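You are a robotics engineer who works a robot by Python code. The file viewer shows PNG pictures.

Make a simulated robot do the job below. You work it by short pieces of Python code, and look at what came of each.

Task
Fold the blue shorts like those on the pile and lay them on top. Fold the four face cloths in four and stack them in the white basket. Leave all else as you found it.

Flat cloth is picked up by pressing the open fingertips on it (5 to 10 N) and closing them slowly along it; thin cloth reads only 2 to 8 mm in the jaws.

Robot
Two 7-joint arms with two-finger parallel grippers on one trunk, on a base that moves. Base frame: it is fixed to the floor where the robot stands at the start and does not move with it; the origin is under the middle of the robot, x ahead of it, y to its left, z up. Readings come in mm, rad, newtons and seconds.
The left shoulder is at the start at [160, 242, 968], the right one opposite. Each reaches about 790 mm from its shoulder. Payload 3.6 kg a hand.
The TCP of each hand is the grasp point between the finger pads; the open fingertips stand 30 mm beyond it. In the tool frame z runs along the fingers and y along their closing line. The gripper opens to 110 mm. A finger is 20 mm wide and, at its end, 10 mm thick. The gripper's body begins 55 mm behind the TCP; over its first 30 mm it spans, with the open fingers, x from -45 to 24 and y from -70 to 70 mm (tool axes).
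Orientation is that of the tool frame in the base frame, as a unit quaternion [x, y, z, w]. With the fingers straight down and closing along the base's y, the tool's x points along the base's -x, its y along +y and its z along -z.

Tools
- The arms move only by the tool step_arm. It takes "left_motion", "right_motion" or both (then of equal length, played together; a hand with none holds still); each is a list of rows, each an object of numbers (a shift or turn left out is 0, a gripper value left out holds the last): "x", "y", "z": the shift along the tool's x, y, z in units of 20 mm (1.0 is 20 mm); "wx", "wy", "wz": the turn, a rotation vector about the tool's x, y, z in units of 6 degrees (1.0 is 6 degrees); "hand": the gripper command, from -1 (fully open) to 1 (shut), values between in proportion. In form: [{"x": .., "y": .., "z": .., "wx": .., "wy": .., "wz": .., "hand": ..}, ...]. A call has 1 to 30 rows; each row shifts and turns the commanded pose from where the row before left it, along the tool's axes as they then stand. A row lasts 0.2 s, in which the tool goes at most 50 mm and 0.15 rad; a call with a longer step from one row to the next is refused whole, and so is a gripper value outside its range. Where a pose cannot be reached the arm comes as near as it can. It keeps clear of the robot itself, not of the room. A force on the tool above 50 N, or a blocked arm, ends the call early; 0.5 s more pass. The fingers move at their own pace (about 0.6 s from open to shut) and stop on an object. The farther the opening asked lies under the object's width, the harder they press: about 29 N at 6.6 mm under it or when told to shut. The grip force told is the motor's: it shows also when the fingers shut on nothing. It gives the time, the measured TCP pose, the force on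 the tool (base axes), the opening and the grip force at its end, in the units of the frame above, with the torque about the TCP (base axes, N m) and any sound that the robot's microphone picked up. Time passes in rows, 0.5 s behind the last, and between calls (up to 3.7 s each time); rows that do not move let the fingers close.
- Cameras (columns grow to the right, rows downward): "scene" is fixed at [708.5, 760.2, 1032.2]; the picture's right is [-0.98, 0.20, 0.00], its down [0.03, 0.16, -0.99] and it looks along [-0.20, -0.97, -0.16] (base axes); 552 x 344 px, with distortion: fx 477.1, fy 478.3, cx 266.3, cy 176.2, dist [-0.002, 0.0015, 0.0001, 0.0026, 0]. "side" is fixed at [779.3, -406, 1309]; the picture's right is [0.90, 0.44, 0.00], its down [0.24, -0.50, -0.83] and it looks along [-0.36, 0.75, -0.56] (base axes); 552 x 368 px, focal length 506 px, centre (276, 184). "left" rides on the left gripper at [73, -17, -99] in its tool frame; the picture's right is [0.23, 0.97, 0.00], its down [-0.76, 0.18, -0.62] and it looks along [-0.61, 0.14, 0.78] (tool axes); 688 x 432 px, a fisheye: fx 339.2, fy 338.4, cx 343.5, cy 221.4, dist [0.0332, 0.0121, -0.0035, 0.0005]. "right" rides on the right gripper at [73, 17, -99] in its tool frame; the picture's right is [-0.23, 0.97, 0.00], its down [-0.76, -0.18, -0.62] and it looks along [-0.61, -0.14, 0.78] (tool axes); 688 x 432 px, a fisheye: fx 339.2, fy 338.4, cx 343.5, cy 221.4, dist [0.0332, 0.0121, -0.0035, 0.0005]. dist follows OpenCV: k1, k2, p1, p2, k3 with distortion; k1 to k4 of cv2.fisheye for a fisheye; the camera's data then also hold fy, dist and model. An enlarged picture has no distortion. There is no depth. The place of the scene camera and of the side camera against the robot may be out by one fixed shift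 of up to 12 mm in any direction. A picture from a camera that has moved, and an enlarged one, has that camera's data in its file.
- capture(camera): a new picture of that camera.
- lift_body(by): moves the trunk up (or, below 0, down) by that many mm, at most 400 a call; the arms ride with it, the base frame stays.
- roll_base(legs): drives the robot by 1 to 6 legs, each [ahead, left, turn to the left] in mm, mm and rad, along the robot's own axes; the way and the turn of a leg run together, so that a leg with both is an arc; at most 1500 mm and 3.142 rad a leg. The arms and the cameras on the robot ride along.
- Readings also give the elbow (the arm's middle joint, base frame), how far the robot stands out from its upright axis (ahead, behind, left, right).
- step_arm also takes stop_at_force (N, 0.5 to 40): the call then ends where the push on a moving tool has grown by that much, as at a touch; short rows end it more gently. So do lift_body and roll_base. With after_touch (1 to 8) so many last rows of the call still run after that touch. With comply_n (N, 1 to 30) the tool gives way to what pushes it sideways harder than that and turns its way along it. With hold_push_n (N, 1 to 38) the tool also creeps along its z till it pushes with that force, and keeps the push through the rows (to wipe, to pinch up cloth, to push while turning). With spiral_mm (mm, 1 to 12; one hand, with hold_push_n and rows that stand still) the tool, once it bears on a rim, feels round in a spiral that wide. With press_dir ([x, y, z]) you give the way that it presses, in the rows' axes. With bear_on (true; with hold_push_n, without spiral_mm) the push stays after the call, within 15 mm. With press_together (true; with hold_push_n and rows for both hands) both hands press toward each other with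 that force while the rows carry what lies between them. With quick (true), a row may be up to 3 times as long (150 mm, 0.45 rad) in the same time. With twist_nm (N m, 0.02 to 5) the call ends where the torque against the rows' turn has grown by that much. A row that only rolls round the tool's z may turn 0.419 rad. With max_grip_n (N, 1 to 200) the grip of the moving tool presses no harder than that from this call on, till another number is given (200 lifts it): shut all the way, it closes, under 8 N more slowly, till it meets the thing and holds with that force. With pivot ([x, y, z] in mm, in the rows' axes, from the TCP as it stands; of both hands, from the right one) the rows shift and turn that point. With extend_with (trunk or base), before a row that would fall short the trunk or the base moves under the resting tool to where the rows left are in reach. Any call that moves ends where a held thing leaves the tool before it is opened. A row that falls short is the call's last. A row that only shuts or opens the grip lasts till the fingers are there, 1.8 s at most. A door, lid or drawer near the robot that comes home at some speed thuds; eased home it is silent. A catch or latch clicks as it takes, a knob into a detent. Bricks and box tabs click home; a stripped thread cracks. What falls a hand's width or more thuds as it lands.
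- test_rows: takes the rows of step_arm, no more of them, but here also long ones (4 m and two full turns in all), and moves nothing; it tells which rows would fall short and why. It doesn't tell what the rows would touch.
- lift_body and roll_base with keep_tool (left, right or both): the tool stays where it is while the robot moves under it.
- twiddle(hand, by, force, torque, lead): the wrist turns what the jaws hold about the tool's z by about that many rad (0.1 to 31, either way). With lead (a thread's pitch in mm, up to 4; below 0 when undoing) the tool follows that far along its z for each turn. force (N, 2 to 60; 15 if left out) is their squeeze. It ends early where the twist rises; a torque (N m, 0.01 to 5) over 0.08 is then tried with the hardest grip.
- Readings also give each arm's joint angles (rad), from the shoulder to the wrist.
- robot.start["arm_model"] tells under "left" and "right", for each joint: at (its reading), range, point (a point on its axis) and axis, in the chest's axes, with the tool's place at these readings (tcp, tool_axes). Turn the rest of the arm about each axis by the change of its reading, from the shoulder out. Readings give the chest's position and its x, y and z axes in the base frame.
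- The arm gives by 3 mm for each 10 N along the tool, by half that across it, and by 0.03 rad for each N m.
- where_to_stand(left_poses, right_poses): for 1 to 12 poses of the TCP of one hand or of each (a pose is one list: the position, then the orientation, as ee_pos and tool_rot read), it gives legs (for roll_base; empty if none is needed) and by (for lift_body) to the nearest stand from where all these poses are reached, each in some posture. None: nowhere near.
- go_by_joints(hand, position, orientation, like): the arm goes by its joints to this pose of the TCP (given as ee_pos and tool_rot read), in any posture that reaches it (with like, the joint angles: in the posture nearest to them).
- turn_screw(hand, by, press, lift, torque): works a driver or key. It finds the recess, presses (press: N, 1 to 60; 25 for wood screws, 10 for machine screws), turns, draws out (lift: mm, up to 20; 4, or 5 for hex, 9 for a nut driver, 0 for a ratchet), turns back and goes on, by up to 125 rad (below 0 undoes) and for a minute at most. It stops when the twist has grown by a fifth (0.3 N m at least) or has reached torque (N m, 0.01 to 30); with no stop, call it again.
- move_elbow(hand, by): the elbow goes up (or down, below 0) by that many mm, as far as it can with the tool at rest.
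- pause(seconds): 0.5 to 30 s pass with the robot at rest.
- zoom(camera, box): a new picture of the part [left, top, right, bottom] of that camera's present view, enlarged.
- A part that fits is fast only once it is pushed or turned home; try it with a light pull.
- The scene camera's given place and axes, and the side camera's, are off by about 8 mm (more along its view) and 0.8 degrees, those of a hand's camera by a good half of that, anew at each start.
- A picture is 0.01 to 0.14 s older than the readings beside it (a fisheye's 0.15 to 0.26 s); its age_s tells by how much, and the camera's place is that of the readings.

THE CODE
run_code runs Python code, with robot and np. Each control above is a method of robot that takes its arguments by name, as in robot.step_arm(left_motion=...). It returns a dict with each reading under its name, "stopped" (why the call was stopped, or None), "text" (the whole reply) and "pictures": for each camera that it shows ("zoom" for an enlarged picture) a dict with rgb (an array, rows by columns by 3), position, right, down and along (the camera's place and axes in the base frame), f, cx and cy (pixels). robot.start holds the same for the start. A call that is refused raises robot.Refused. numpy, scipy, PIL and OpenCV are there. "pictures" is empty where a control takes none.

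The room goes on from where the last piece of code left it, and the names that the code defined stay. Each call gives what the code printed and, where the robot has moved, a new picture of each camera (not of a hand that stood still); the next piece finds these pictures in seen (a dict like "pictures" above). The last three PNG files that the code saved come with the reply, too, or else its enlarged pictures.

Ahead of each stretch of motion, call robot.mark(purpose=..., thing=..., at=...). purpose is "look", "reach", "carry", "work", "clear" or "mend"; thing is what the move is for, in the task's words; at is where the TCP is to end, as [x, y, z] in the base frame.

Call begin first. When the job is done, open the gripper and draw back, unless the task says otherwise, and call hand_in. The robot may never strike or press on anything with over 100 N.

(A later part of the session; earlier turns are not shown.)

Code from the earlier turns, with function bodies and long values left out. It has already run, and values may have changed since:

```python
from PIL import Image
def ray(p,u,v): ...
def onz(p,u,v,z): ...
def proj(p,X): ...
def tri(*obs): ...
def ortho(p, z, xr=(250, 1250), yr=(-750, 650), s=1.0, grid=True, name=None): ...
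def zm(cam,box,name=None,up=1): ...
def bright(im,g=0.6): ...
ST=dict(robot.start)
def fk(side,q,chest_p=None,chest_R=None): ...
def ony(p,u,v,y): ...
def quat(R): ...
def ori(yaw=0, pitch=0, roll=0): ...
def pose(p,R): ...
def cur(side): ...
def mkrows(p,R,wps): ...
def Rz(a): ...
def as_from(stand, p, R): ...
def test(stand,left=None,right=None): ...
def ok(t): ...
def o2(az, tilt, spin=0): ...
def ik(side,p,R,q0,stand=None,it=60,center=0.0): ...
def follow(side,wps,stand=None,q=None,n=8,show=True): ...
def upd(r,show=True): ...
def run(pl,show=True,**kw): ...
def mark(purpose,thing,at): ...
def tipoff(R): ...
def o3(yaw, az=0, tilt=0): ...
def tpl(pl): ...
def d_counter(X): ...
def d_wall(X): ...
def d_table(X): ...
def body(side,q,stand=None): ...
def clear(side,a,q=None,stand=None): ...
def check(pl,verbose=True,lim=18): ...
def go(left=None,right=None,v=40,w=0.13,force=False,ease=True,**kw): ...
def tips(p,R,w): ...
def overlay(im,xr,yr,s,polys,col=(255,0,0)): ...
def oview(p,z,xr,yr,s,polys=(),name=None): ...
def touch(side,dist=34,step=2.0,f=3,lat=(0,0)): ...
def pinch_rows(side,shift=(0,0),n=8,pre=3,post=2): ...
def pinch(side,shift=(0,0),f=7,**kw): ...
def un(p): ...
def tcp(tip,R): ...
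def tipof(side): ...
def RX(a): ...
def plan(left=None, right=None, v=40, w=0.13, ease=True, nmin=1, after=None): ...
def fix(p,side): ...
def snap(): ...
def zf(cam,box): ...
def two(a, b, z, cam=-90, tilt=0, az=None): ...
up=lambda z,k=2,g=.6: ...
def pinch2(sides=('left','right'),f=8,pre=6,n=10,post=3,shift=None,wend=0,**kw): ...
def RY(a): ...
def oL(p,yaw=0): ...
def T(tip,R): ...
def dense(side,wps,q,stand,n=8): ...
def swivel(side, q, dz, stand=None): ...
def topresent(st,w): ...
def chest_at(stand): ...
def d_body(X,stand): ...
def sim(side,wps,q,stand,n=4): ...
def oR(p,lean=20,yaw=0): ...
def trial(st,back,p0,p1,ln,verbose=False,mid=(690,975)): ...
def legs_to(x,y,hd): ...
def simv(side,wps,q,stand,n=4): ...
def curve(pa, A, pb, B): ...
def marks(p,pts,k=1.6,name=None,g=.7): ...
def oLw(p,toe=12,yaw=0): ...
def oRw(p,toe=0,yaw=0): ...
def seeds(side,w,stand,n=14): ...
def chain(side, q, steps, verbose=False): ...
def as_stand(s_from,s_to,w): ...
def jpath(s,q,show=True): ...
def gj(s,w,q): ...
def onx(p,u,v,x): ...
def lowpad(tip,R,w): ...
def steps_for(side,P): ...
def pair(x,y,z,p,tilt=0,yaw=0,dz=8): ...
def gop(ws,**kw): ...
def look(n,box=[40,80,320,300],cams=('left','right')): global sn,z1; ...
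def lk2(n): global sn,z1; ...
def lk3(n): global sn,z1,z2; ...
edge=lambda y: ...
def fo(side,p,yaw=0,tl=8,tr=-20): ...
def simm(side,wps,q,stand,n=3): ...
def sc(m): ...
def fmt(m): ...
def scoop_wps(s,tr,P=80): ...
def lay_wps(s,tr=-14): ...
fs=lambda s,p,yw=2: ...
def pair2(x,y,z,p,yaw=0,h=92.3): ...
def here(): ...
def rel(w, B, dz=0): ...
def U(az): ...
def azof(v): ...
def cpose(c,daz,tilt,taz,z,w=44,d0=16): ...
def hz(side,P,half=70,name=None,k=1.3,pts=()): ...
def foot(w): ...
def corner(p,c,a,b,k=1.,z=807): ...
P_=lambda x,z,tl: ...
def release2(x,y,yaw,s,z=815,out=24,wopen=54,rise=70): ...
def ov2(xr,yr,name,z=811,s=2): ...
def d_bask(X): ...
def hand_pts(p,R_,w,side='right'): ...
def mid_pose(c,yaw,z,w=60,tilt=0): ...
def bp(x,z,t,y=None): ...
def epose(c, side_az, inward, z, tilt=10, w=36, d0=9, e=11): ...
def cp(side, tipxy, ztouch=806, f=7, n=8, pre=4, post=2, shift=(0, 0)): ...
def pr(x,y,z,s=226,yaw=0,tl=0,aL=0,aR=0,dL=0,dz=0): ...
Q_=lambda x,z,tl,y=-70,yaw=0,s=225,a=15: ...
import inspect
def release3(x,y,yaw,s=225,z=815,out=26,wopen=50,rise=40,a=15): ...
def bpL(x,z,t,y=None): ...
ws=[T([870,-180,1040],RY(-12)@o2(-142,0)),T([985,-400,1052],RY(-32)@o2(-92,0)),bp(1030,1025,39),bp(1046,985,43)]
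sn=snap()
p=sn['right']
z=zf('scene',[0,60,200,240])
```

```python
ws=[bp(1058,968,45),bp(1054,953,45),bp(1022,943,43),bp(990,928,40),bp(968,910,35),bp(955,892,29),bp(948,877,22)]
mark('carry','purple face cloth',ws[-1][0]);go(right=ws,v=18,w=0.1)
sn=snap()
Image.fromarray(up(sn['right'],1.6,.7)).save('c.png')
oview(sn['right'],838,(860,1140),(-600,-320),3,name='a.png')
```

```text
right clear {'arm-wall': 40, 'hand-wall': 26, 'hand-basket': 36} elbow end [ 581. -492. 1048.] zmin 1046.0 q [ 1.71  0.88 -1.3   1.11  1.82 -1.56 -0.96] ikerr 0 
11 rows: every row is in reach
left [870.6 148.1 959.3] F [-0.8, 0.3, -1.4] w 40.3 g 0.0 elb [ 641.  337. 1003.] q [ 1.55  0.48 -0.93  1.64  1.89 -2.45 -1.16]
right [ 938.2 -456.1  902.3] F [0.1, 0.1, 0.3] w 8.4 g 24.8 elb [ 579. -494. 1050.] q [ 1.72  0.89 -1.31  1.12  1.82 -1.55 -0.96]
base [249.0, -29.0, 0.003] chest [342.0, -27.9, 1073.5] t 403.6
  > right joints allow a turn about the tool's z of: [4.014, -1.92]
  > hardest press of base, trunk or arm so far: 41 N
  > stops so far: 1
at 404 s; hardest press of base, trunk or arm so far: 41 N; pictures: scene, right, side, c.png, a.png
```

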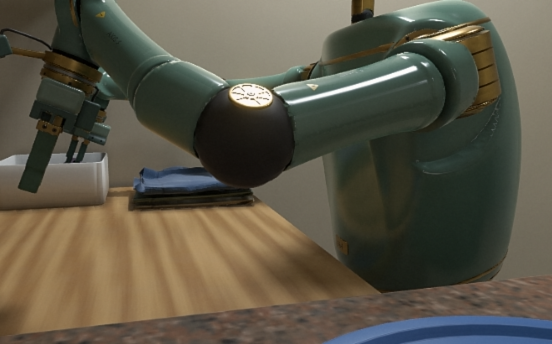

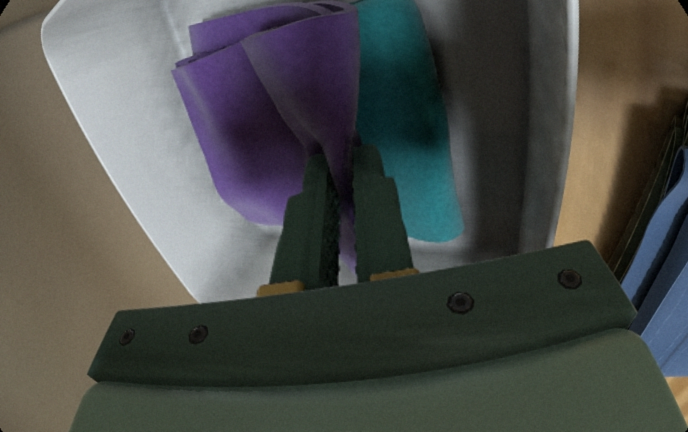

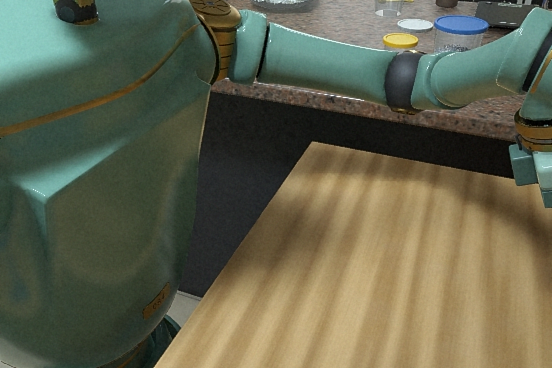

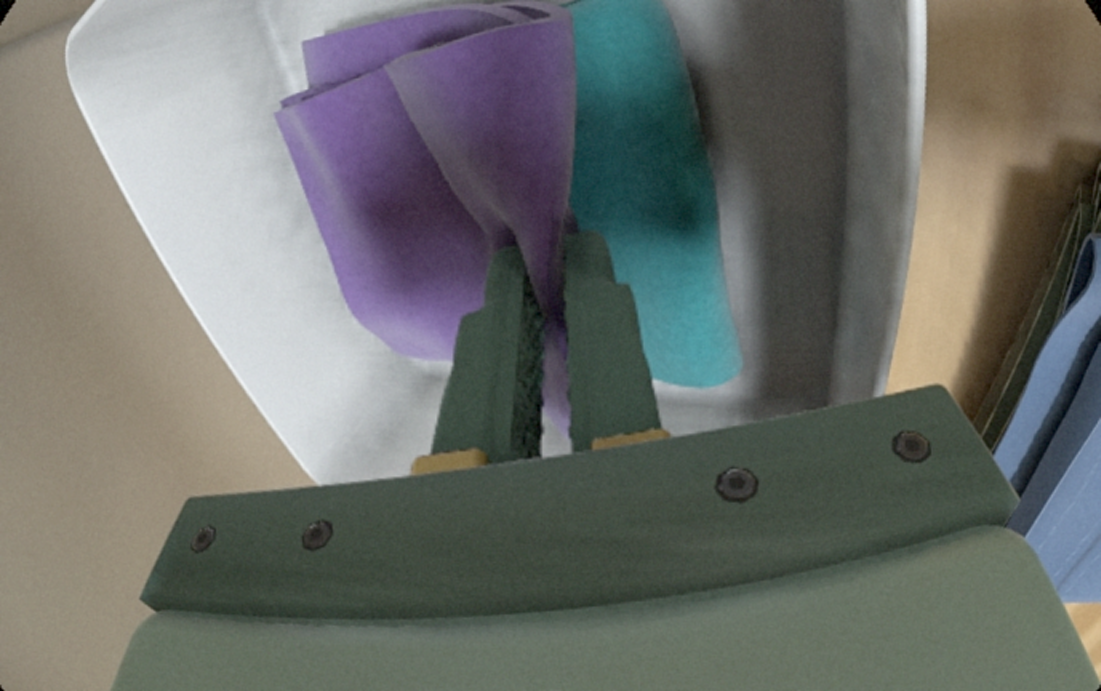

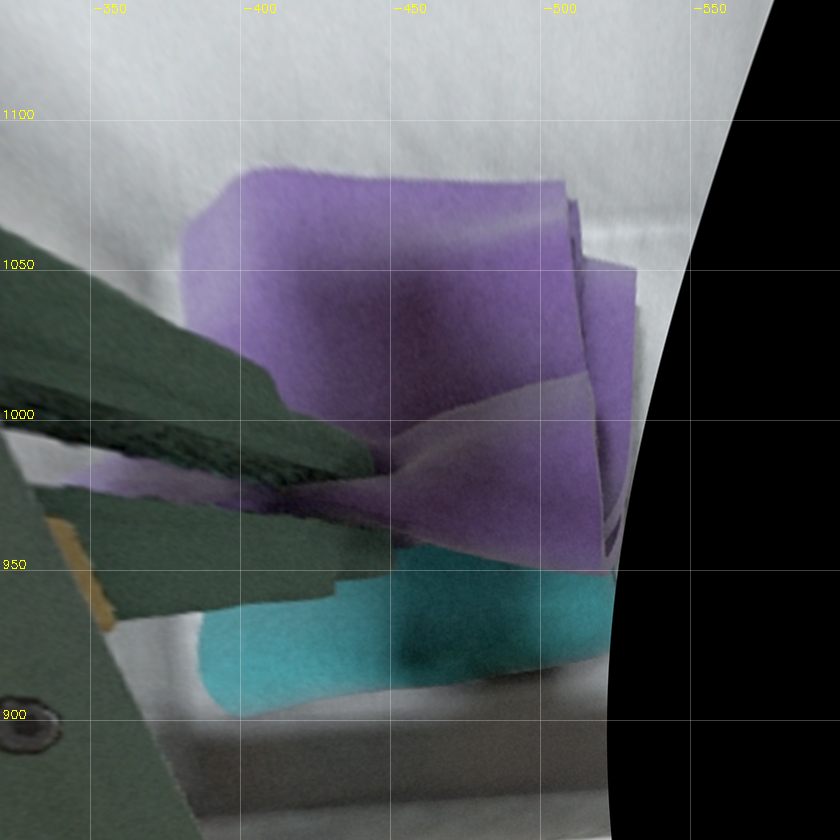

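```python
def basket_release(x,z,t=22):
    a=[bp(x-1,z,t)+(18,),bp(x-4,z+1,t)+(30,),bp(x-7,z+2,t)+(38,),bp(x-8,z+4,t),bp(x-9,z+14,t)]
    pl=plan(right=[bp(x-8,z+45,t),bp(x+5,max(z+100,985),t+4)],after={'right':a},v=32)
    assert check(pl)
    mark('clear','face cloth in the basket',pl['right'][-1][0]);run(pl)
basket_release(948,877)
sn=snap()
Image.fromarray(up(sn['right'],1.6,.7)).save('c.png')
oview(sn['right'],850,(860,1140),(-600,-320),3,name='a.png')
Image.fromarray(up(zf('scene',[0,100,160,240]),2,.75)).save('b.png')
```

```text
right clear {'arm-wall': 49, 'hand-wall': 27, 'hand-basket': 36} elbow end [ 584. -489. 1091.] zmin 1049.0 q [ 1.91  0.87 -1.28  1.08  1.91 -1.74 -0.9 ] ikerr 0 
9 rows: every row is in reach
left [870.6 148.1 959.1] F [-0.7, 0.4, -1.2] w 40.3 g 0.0 elb [ 641.  337. 1003.] q [ 1.55  0.48 -0.93  1.64  1.89 -2.45 -1.16]
right [ 941.7 -457.3 1008.5] F [-0.4, 0.2, 0.1] w 38.4 g 0.1 elb [ 585. -488. 1090.] q [ 1.9   0.86 -1.25  1.07  1.92 -1.76 -0.9 ]
base [249.0, -29.0, 0.003] chest [342.1, -27.9, 1073.5] t 406.2
  > right joints allow a turn about the tool's z of: [4.014, -2.094]
  > hardest press of base, trunk or arm so far: 41 N
  > stops so far: 1
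at 406 s; hardest press of base, trunk or arm so far: 41 N; pictures: scene, right, side, c.png, a.png, b.png
```

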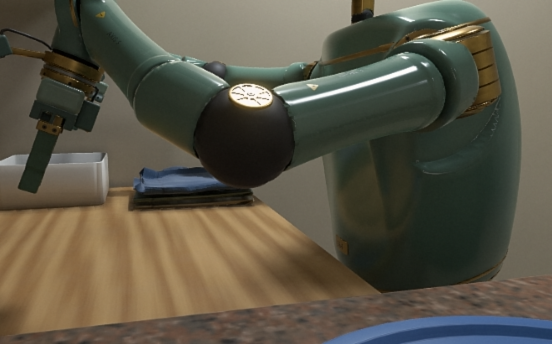

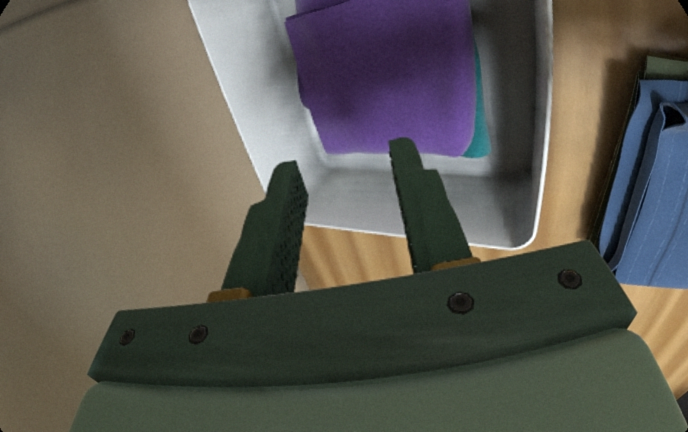

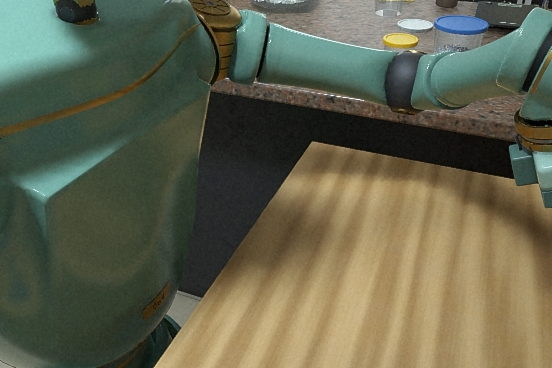

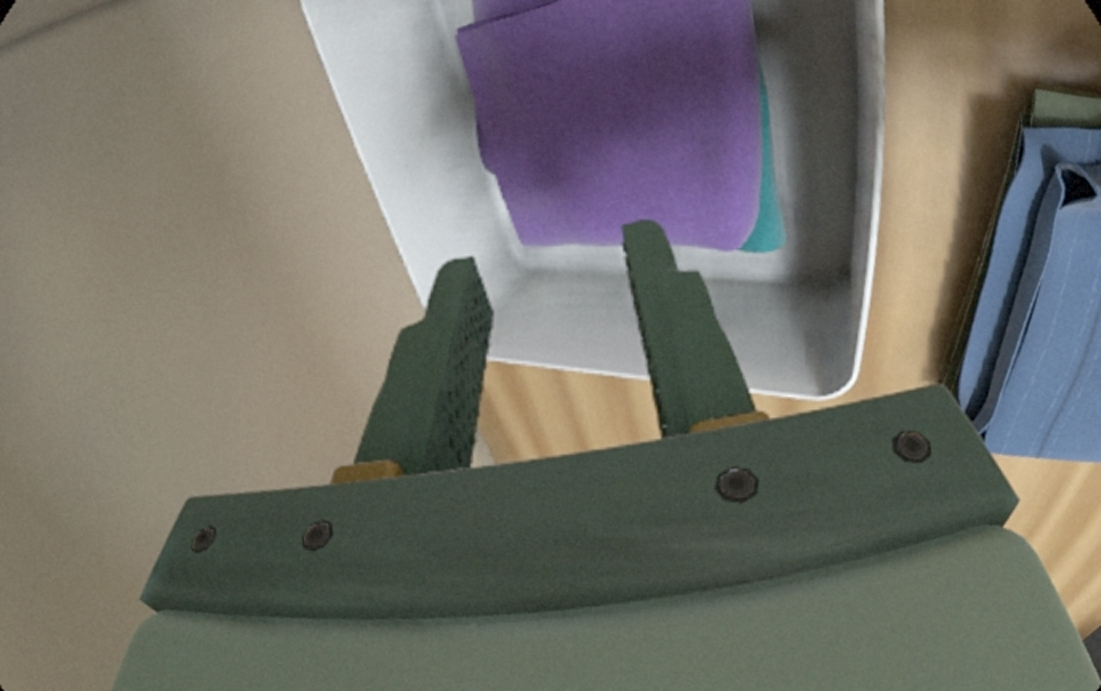

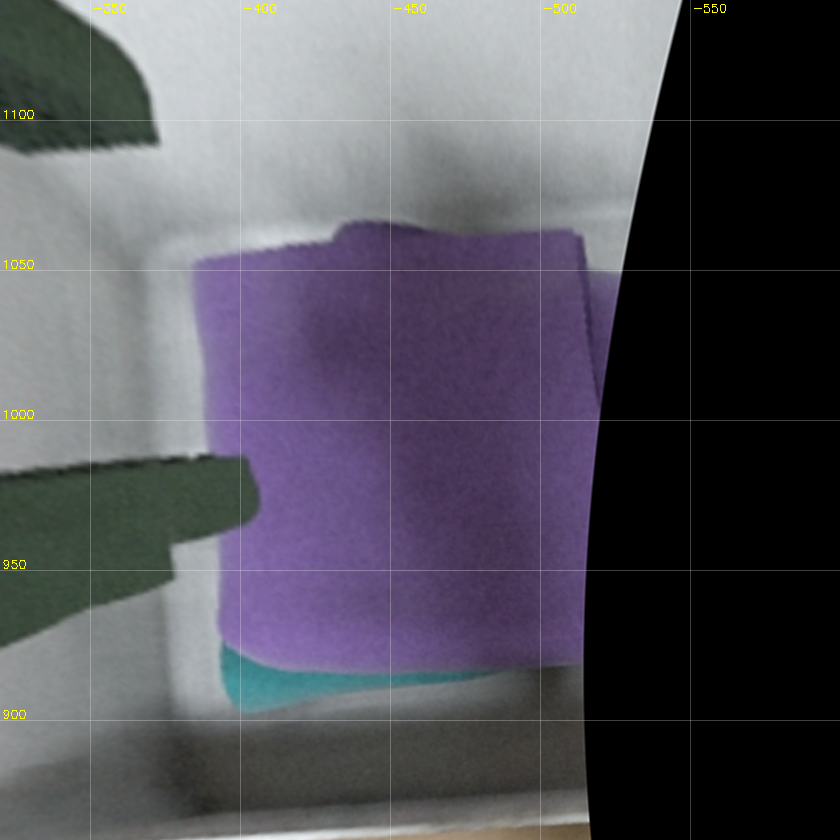

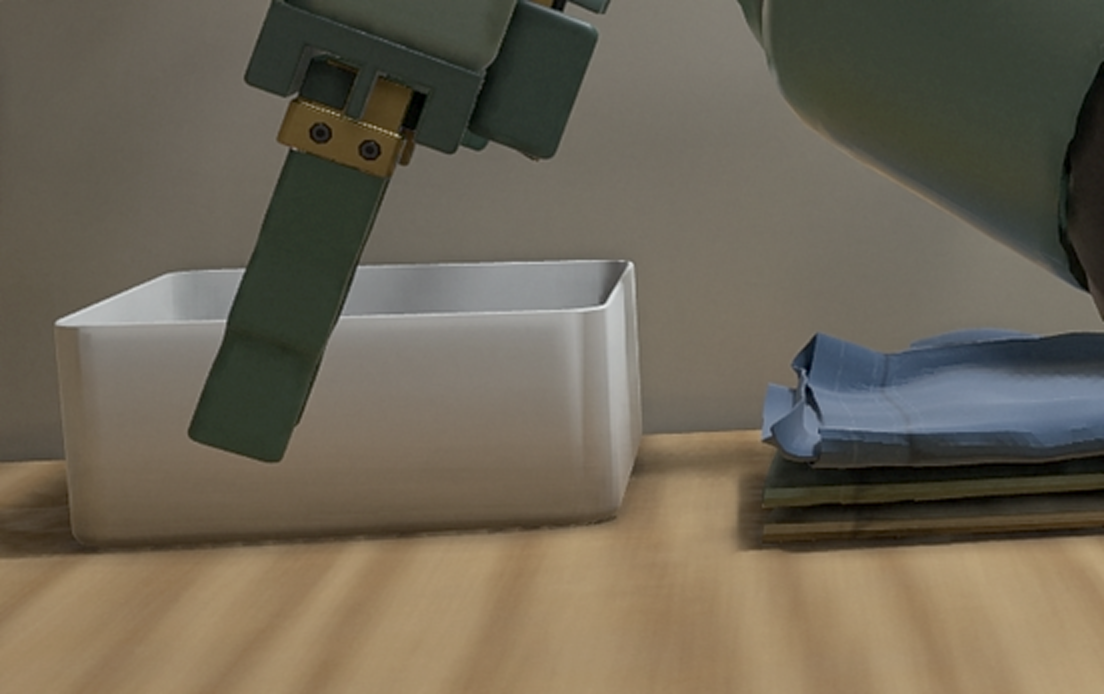

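```python
z1=zf('left',[260,0,500,130]);Image.fromarray(up(z1,1.6,.75)).save('a.png')
z2=zf('left',[20,0,260,130]);Image.fromarray(up(z2,1.6,.75)).save('b.png')
print(z1['rgb'].shape)
import os,glob
print(sorted(glob.glob('/workdir/runs/start0/*.png'),key=os.path.getmtime)[-12:])
```

```text
(688, 688, 3)
['/workdir/runs/start0/c60_l.png', '/workdir/runs/start0/c61_r.png', '/workdir/runs/start0/c61_o.png', '/workdir/runs/start0/c62_r.png', '/workdir/runs/start0/c63_r.png', '/workdir/runs/start0/c64_s.png', '/workdir/runs/start0/c65_r.png', '/workdir/runs/start0/c66_s.png', '/workdir/runs/start0/c66_o.png', '/workdir/runs/start0/c.png', '/workdir/runs/start0/a.png', '/workdir/runs/start0/b.png']
at 406 s; hardest press of base, trunk or arm so far: 41 N; pictures: a.png, b.png
```

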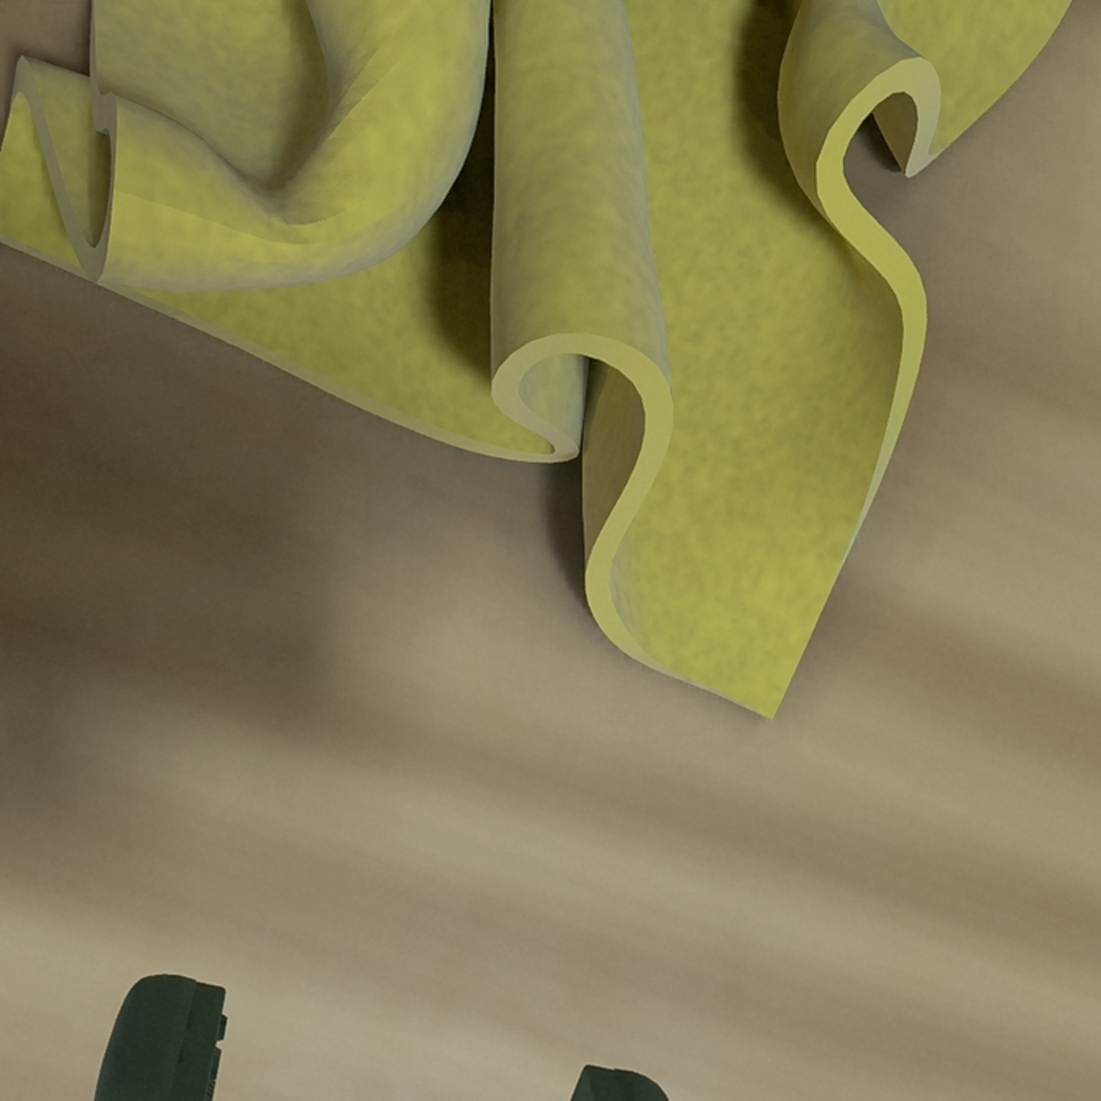

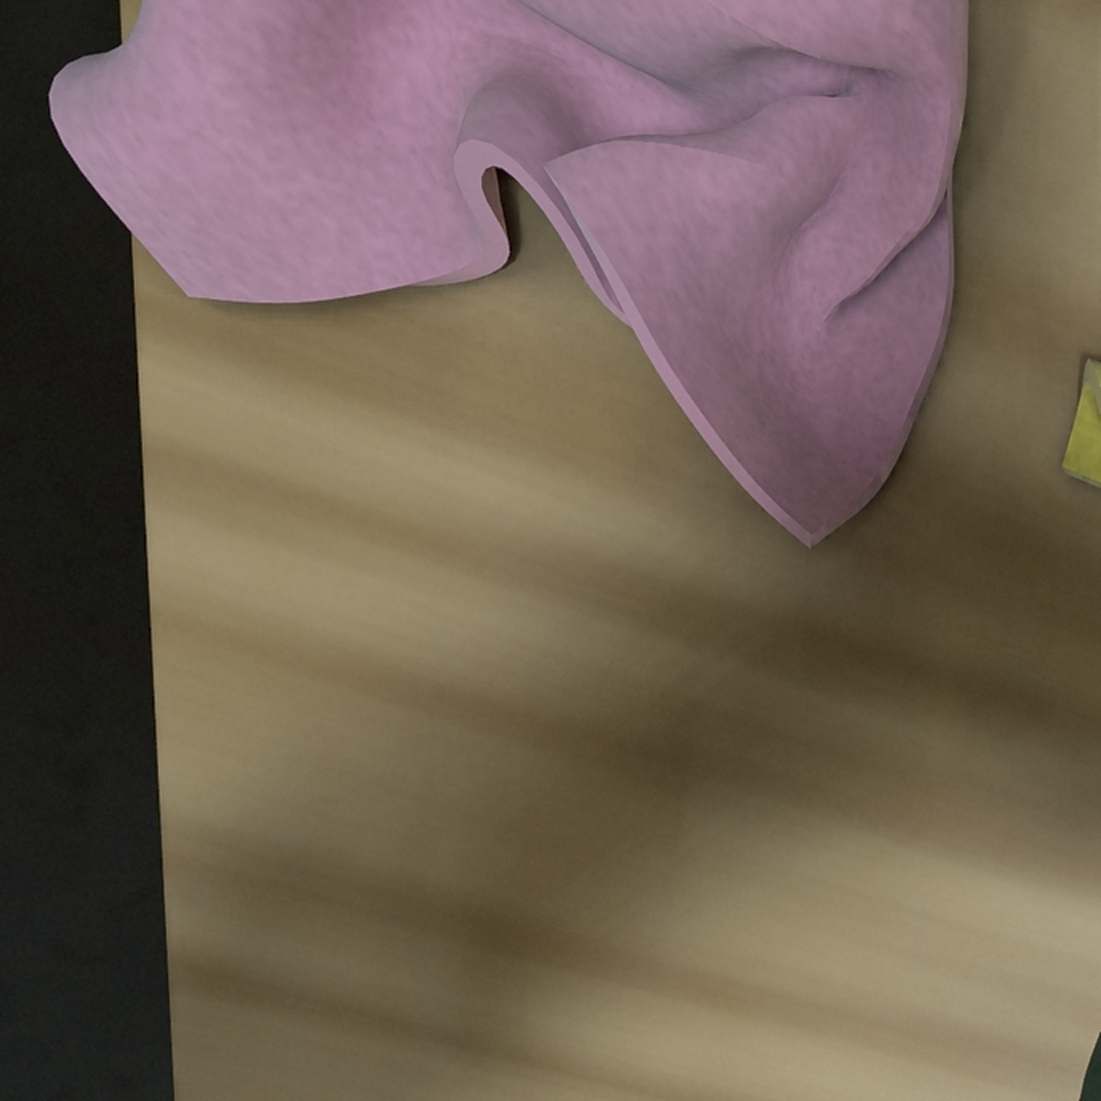

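```python
k=1.6
C,dg=corner(z1,(772,718),(640,655),(850,555),k,807)
for nm,uv,zs in [('foot of loop',(590,590),(812,)),('loop top',(580,335),(835,845)),('near-left',(0,240),(807,)),('inner turn',(575,455),(808,)),('side rise',(925,300),(815,825))]:
    print(nm,[onz(z1,uv[0]/k,uv[1]/k,z).round() for z in zs])
print('NL',onz(z2,1063/k,468/k,807).round())
for nm,uv in [('pink tip',(810,545)),('pink left corner',(190,296)),('pink left far',(50,100)),('pink flap tip',(547,162))]: print(nm,onz(z2,uv[0]/k,uv[1]/k,808).round(),onz(z2,uv[0]/k,uv[1]/k,830).round())
for az,tl in [(0,35),(0,42),(0,50),(15,42),(30,40)]:
    g=epose(C,az,1,830,tilt=tl,w=32,d0=6,e=8)
    ws=[T([900,-250,1000],o2(-45,25)),T([920,0,900],o2(az,tl)),g[:2]]
    print(az,tl);check(plan(right=ws))
```

```text
corner [965.2  87.1 807. ] edges 90 -1 diag 44
foot of loop [array([970., 132., 812.])]
loop top [array([998., 153., 835.]), array([994., 154., 845.])]
near-left [array([981., 251., 807.])]
inner turn [array([991., 144., 808.])]
side rise [array([1037.,   96.,  815.]), array([1031.,   99.,  825.])]
NL [981. 255. 807.]
pink tip [936. 312. 808.] [933. 300. 830.]
pink left corner [929. 457. 808.] [927. 433. 830.]
pink left far [956. 485. 808.] [951. 460. 830.]
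pink flap tip [991. 385. 808.] [983. 368. 830.]
0 35
right clear {'arm-wall': 61, 'hand-wall': 42} elbow end [ 634. -120. 1031.] zmin 1031.0 q [ 1.69 -0.4  -1.45  0.47  1.22 -1.34 -1.75] ikerr 35 
18 rows: right hand would fall short: row 16, 17, 18 (row 16: the arm would meet the other arm; short by 40.0 mm and 0.0 rad; no clear posture reaches the last pose from here; it does with the base 100.0 mm ahead and 0.0 to the left; with extend_with the robot looks for a place from which the rows are in reach)
0 42
right clear {'arm-wall': 61, 'hand-wall': 42} elbow end [ 633. -120. 1022.] zmin 1022.0 q [ 1.66 -0.4  -1.46  0.53  1.05 -1.3  -1.66] ikerr 18 
18 rows: right hand would fall short: row 16, 17, 18 (row 16: the arm would meet the other arm; short by 21.0 mm and 0.0 rad; no clear posture reaches the last pose from here; it does with the base 100.0 mm ahead and 0.0 to the left; it does with the tool turned by [0.279, -0.367, 0.244] rad about the base axes; with extend_with the robot looks for a place from which the rows are in reach)
0 50
right clear {'arm-wall': 62, 'hand-wall': 42, 'hand-table': 61} elbow end [ 631. -120. 1015.] zmin 1015.0 q [ 1.64 -0.4  -1.57  0.59  0.93 -1.26 -1.52] ikerr 4 
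19 rows: right hand would fall short: row 18, 19 (row 18: the arm would meet the other arm; short by 34.0 mm and 0.0 rad; no clear posture reaches the last pose from here; it does with the base 100.0 mm ahead and 0.0 to the left; it does with the tool turned by [0.332, 0.0, 0.401] rad about the base axes; with extend_with the robot looks for a place from which the rows are in reach)
15 42
right clear {'arm-wall': 62, 'hand-wall': 44} elbow end [ 643. -145. 1014.] zmin 1009.0 q [ 1.63 -0.32 -1.4   0.65  1.06 -1.19 -1.96] ikerr 0 
20 rows: right hand would fall short: row 19, 20 (row 19: the arm would meet the other arm; short by 32.0 mm and 0.0 rad; no clear posture reaches the last pose from here; it does with the base 100.0 mm ahead and 0.0 to the left; it does with the tool turned by [0.175, -0.14, 0.122] rad about the base axes; with extend_with the robot looks for a place from which the rows are in reach)
30 40
right clear {'arm-wall': 62, 'hand-wall': 44} elbow end [ 651. -172. 1002.] zmin 995.0 q [ 1.59 -0.23 -1.27  0.75  1.15 -1.16 -2.33] ikerr 0 
22 rows: right hand would fall short: row 22 (row 22: the arm would meet the other arm; short by 8.0 mm and 0.0 rad; no clear posture reaches the last pose from here; it does with the base 100.0 mm ahead and 0.0 to the left; it does with the tool turned by [0.209, -0.087, 0.122] rad about the base axes; with extend_with the robot looks for a place from which the rows are in reach)
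at 406 s; hardest press of base, trunk or arm so far: 41 N; pictures: scene, side
```

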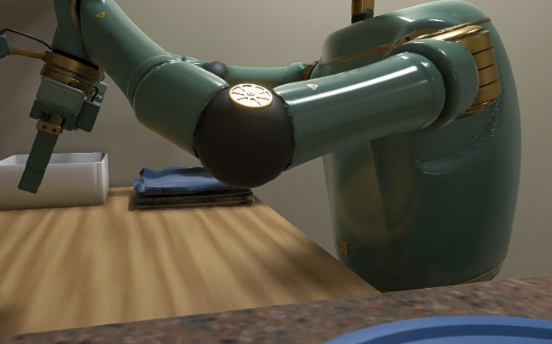

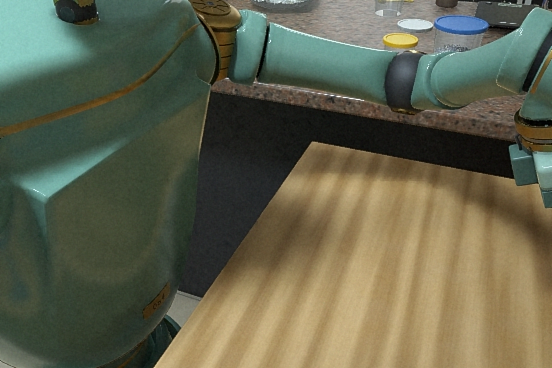

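```python
def gpose(mid,az,tilt,z,w):
    R_=o2(az,tilt);return (np.r_[mid[0],mid[1],z]+tipoff(R_),R_,w)
for az,tl in [(12,42),(18,38),(18,42),(25,36)]:
    g=gpose((981,112),az,tl,806,32)
    q,ep,er,pts=ik('right',g[0],g[1],np.array([1.63,-0.32,-1.4,0.65,1.06,-1.19,-1.96]));print(az,tl,q.round(2),round(ep,1),round(er,3))
g=gpose((979,111),16,42,828,32)
wsR=[T([915,-280,1000],RY(-28)@o2(-55,0)),T([925,20,900],o2(8,40))+(32,),g[:2]]
wsL=[T([835,215,935],o2(5,22)),T([790,260,930],o2(-5,20)),T([788,262,930],o2(-5,20))]
pl=plan(left=wsL,right=wsR);print(check(pl))
```

```text
12 42 [ 1.65 -0.4  -1.57  0.45  1.16 -1.04 -1.99] 5.9 0.009
18 38 [ 1.67 -0.4  -1.57  0.39  1.34 -1.02 -2.22] 8.6 0.013
18 42 [ 1.65 -0.4  -1.55  0.41  1.22 -0.97 -2.18] 0.5 0.001
25 36 [ 1.68 -0.4  -1.57  0.34  1.48 -0.99 -2.46] 9.4 0.015
left clear {'arm-counter': 22} elbow end [546. 453. 987.] zmin 987.0 q [ 1.31  0.93 -0.67  2.04  2.1  -2.38 -1.5 ] ikerr 0 
right clear {'arm-wall': 58, 'hand-wall': 44} elbow end [ 637. -128. 1023.] zmin 1023.0 q [ 1.67 -0.38 -1.47  0.49  1.16 -1.08 -2.09] ikerr 0 
18 rows: every row is in reach
True
at 406 s; hardest press of base, trunk or arm so far: 41 N; pictures: scene, side
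```

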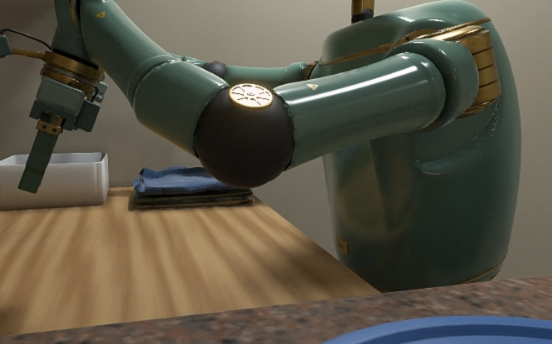

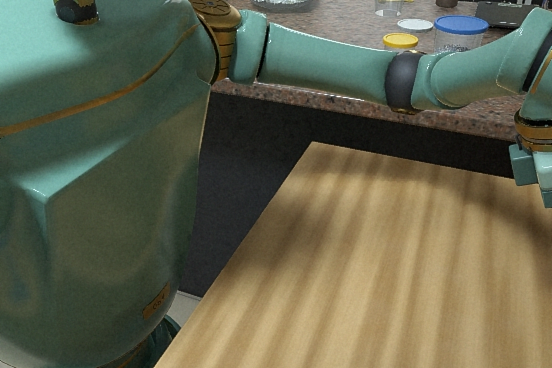

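```python
print({k:v for k,v in ST.items() if 'stands' in k})
q0=np.array([1.63,-0.32,-1.4,0.65,1.06,-1.19,-1.96])
for az,tl in [(15,48),(20,45),(20,48),(25,45),(30,42),(30,46)]:
    g=gpose((980,111),az,tl,804,32)
    q,ep,er,pts=ik('right',g[0],g[1],q0);print(az,tl,q.round(2),round(ep,1),round(er,3))
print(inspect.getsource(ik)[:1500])
for st in [(249,-29,8),(249,-29,12),(245,20,6)]:
  for az,tl in [(10,35),(15,30)]:
    g=gpose((980,111),az,tl,804,32)
    q,ep,er,pts=ik('right',g[0],g[1],q0,st);print(st,az,tl,q.round(2),round(ep,1),round(er,3))
```

```text
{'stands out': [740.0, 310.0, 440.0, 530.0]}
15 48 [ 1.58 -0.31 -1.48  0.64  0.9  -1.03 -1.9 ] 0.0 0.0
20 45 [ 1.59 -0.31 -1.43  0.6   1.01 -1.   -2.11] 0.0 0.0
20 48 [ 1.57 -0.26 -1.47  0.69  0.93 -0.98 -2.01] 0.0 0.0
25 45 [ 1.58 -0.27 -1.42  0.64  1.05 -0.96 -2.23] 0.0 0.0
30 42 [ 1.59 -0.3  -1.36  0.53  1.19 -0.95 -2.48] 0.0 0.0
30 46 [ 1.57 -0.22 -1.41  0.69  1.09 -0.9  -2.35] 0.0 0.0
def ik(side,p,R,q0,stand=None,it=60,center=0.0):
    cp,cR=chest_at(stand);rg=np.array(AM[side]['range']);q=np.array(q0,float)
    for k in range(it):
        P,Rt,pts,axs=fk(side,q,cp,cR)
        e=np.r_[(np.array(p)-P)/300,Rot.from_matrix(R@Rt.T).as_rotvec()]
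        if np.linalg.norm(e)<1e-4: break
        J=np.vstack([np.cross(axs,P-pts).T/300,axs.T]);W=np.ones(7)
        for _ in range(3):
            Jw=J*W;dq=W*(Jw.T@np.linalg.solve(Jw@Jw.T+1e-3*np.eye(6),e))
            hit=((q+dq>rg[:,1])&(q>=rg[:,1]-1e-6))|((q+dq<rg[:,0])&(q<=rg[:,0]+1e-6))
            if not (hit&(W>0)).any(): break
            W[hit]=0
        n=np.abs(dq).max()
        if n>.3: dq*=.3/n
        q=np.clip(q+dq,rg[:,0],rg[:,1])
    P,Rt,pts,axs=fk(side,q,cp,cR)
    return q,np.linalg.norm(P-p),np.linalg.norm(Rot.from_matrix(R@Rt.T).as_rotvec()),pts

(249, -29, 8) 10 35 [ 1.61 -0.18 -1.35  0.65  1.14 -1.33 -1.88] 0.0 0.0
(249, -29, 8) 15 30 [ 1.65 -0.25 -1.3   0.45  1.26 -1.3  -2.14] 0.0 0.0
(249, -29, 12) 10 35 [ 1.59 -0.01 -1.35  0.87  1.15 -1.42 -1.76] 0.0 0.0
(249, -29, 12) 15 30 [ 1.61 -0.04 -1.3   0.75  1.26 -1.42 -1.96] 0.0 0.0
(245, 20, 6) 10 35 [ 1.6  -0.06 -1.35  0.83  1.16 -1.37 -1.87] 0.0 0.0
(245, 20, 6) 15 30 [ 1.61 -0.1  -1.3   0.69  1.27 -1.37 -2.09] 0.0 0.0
at 406 s; hardest press of base, trunk or arm so far: 41 N; pictures: none, as the robot has not moved
```

```python
g=gpose((979,111),20,47,828,32)
wsR=[T([915,-280,1000],RY(-28)@o2(-55,0)),T([925,30,895],o2(12,44))+(32,),g[:2]]
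wsL=[T([880,230,950],o2(10,24)),T([878,258,958],o2(10,25)),T([878,259,958],o2(10,25))]
pl=plan(left=wsL,right=wsR)
if check(pl,lim=35):
    mark('reach','yellow face cloth',g[0]);run(pl)
    gg=gpose((979,111),20,47,807,32)
    z=hz('right',[985,115,808],half=80,name='a.png',k=1.5,pts=foot(gg))
    Image.fromarray(up(snap()['left'],1.6,.7)).save('c.png')
```

```text
left clear {'arm-counter': 54} elbow end [601. 401. 999.] zmin 999.0 q [ 1.48  0.7  -0.75  1.71  1.88 -2.42 -1.39] ikerr 0 
right clear {'arm-wall': 58, 'hand-wall': 44, 'hand-table': 63} elbow end [ 651. -164. 1012.] zmin 1012.0 q [ 1.64 -0.25 -1.51  0.73  1.04 -1.03 -2.  ] ikerr 0 
18 rows: every row is in reach
left [867.4 257.  981.6] F [-0.5, 0.2, -0.9] w 40.3 g 0.1 elb [ 601.  403. 1003.] q [ 1.49  0.71 -0.77  1.71  1.88 -2.4  -1.4 ]
right [966.5 106.3 854.5] F [-0.3, 0.4, 0.7] w 32.5 g 0.1 elb [ 650. -161. 1015.] q [ 1.65 -0.26 -1.53  0.7   1.06 -1.01 -2.01]
base [249.0, -29.0, 0.003] chest [341.8, -27.7, 1074.5] t 410.2
  > left joints allow a turn about the tool's z of: [1.745, -4.538]
  > right joints allow a turn about the tool's z of: [5.236, -1.047]
  > hardest press of base, trunk or arm so far: 41 N
  > stops so far: 1
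at 410 s; hardest press of base, trunk or arm so far: 41 N; pictures: scene, right, left, side, a.png, c.png
```

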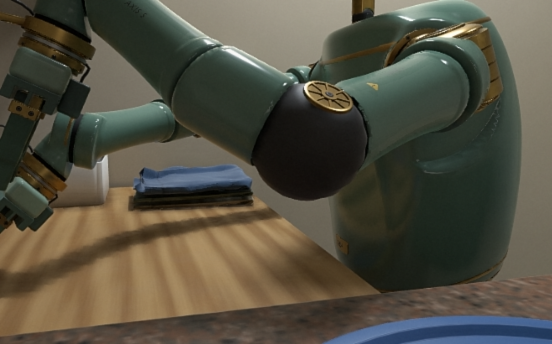

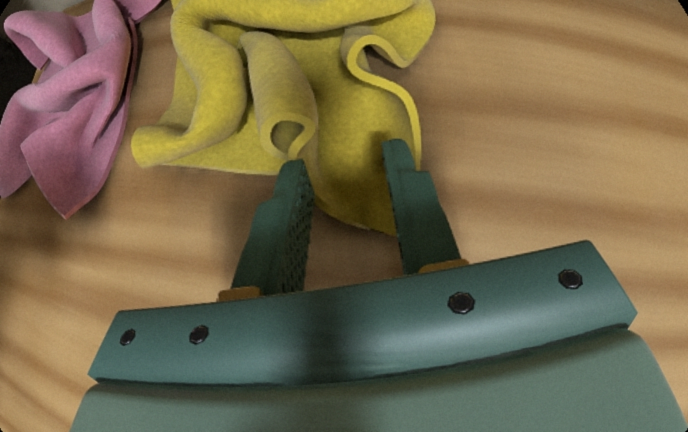

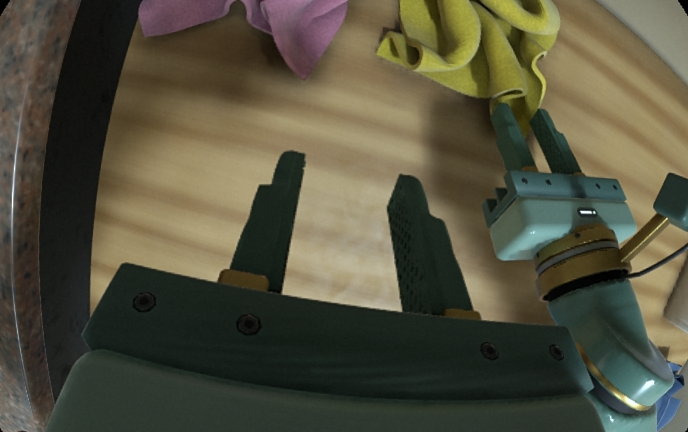

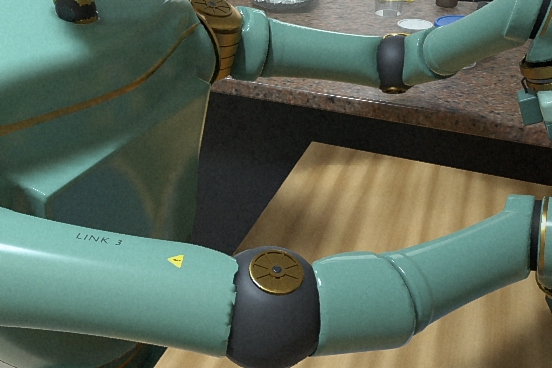

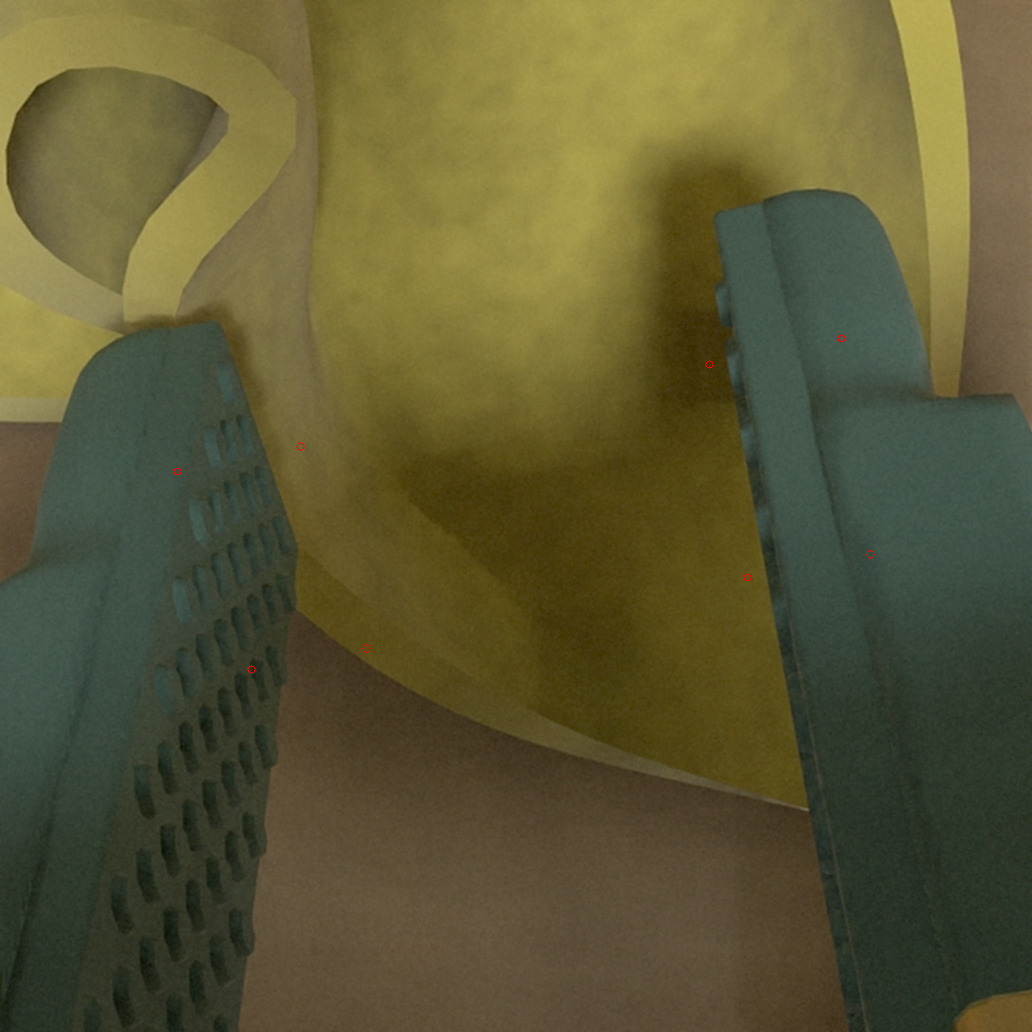

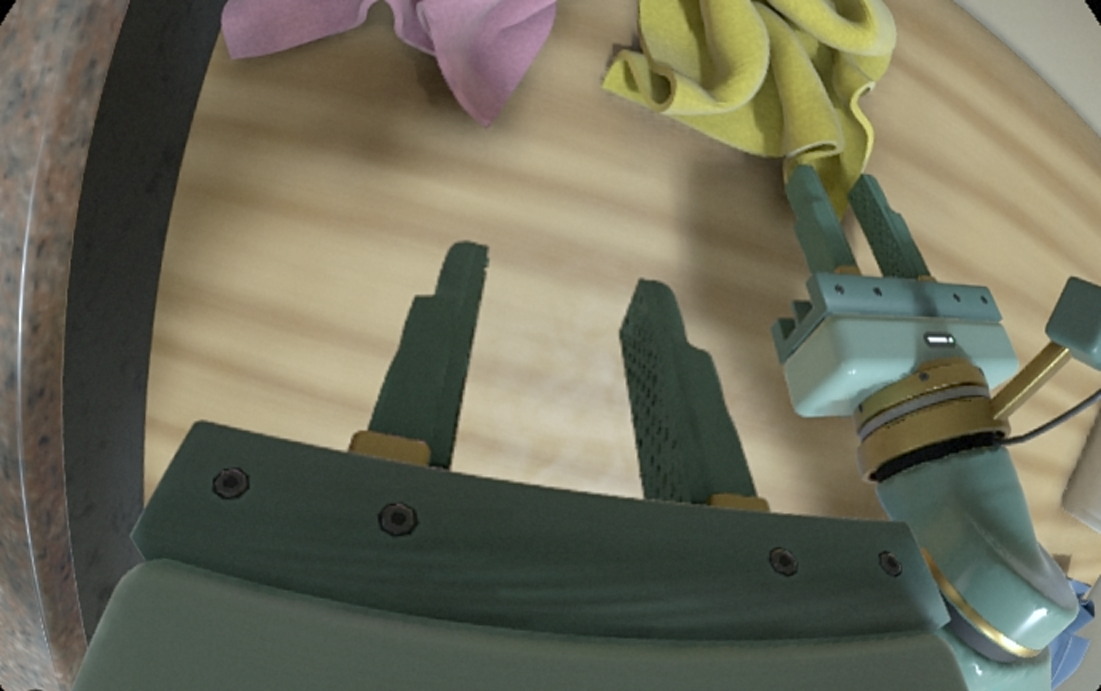

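```python
gg=gpose((986,109),20,47,803,32)
print(tpl(plan(right=[gg[:2]])))
mark('reach','yellow face cloth',gg[0])
cp('right',(986,109),ztouch=807,f=7)
z=hz('right',[985,115,808],half=110,name='a.png',k=1.5)
```

```text
every row is in reach
left [867.  257.3 981.3] F [-0.6, 0.2, -1.0] w 40.3 g 0.0 elb [ 601.  403. 1003.] q [ 1.49  0.71 -0.77  1.71  1.88 -2.4  -1.4 ]
right [971.5 104.2 834.9] F [-0.8, 0.1, 6.4] w 3.9 g 29.1 elb [ 645. -153. 1005.] q [ 1.61 -0.28 -1.55  0.63  1.02 -0.94 -2.04]
base [249.0, -29.0, 0.003] chest [341.1, -27.6, 1074.3] t 414.4
  > right joints allow a turn about the tool's z of: [5.236, -1.047]
  > hardest press of base, trunk or arm so far: 41 N
  > stops so far: 1
tip at [985.9 109.3 807.2]
at 414 s; hardest press of base, trunk or arm so far: 41 N; pictures: scene, right, side, a.png
```

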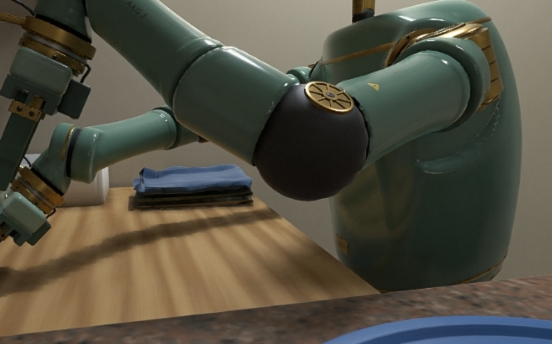

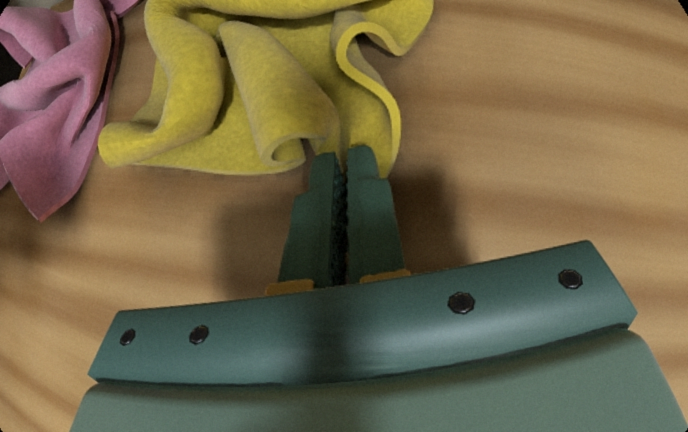

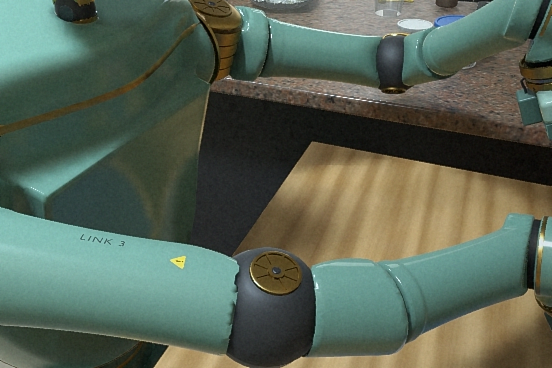

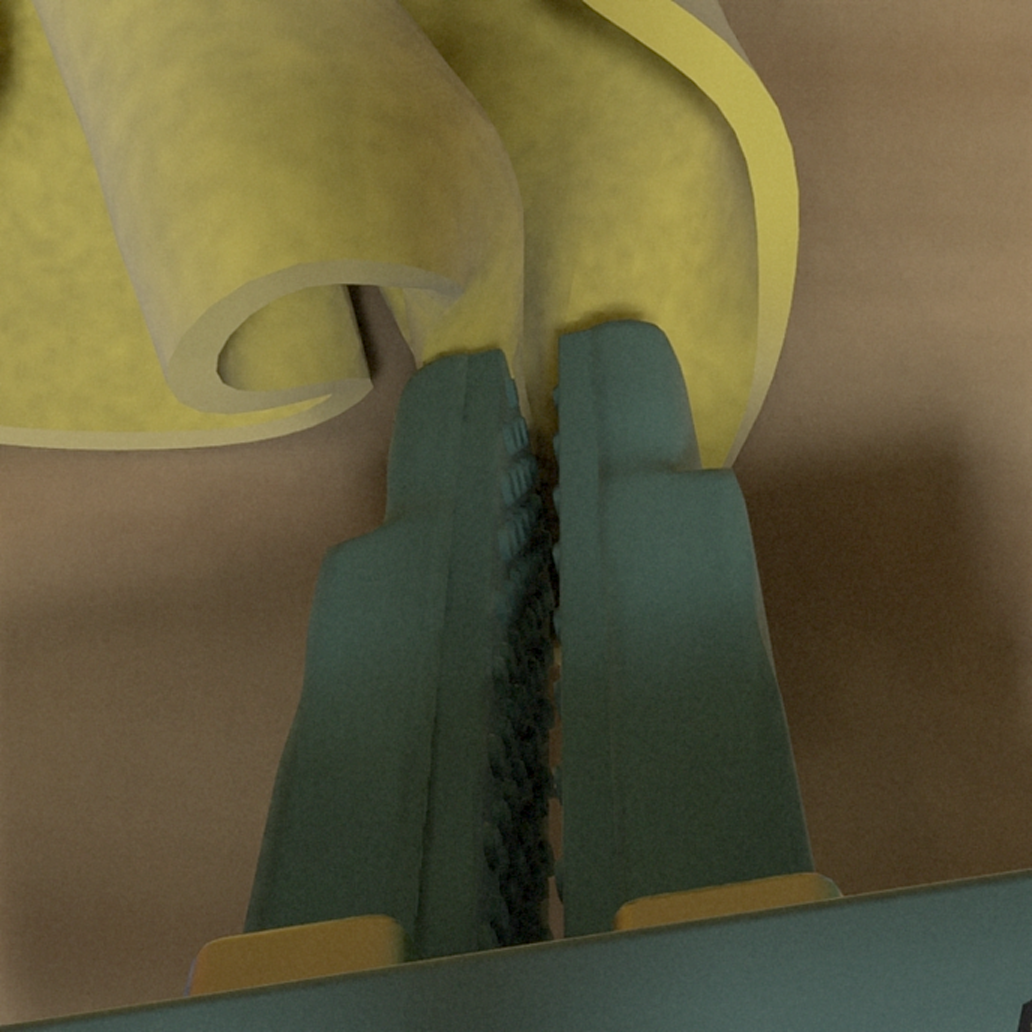

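```python
wsR=[gpose((975,92),20,46,826,0)[:2],gpose((885,-35),18,41,830,0)[:2],gpose((795,-135),15,36,828,0)[:2]]
wsL=[T([872,250,956],o2(10,25)),T([835,205,945],o2(6,24)),T([800,160,935],o2(0,22))]
mark('work','yellow face cloth',wsR[-1][0]);go(left=wsL,right=wsR,v=28)
sn=snap()
Image.fromarray(up(zf('scene',[0,130,240,310]),2,.75)).save('b.png')
ov2((700,1100),(-200,300),'a.png',z=808,s=1.6)
```

```text
left clear {'arm-counter': 56} elbow end [ 608.  394. 1006.] zmin 1002.0 q [ 1.52  0.68 -0.95  2.02  2.06 -2.42 -1.13] ikerr 0 
right clear {'hand-table': 53} elbow end [ 613. -448. 1022.] zmin 1009.0 q [ 1.66  0.7  -1.56  2.14  1.27 -1.59 -1.41] ikerr 0 
13 rows: every row is in reach
left [790.6 160.1 959.2] F [-0.5, 0.0, -1.4] w 40.3 g 0.1 elb [ 609.  395. 1007.] q [ 1.54  0.69 -0.96  2.02  2.06 -2.42 -1.11]
right [ 787.2 -139.   856.2] F [0.1, 0.3, 0.7] w 3.9 g 28.8 elb [ 614. -450. 1022.] q [ 1.66  0.71 -1.57  2.14  1.27 -1.58 -1.42]
base [249.0, -29.0, 0.003] chest [342.4, -27.5, 1072.8] t 417.3
  > left joints allow a turn about the tool's z of: [2.094, -4.363]
  > right joints allow a turn about the tool's z of: [4.538, -1.92]
  > hardest press of base, trunk or arm so far: 41 N
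  > stops so far: 1
at 417 s; hardest press of base, trunk or arm so far: 41 N; pictures: scene, right, left, side, b.png, a.png
```

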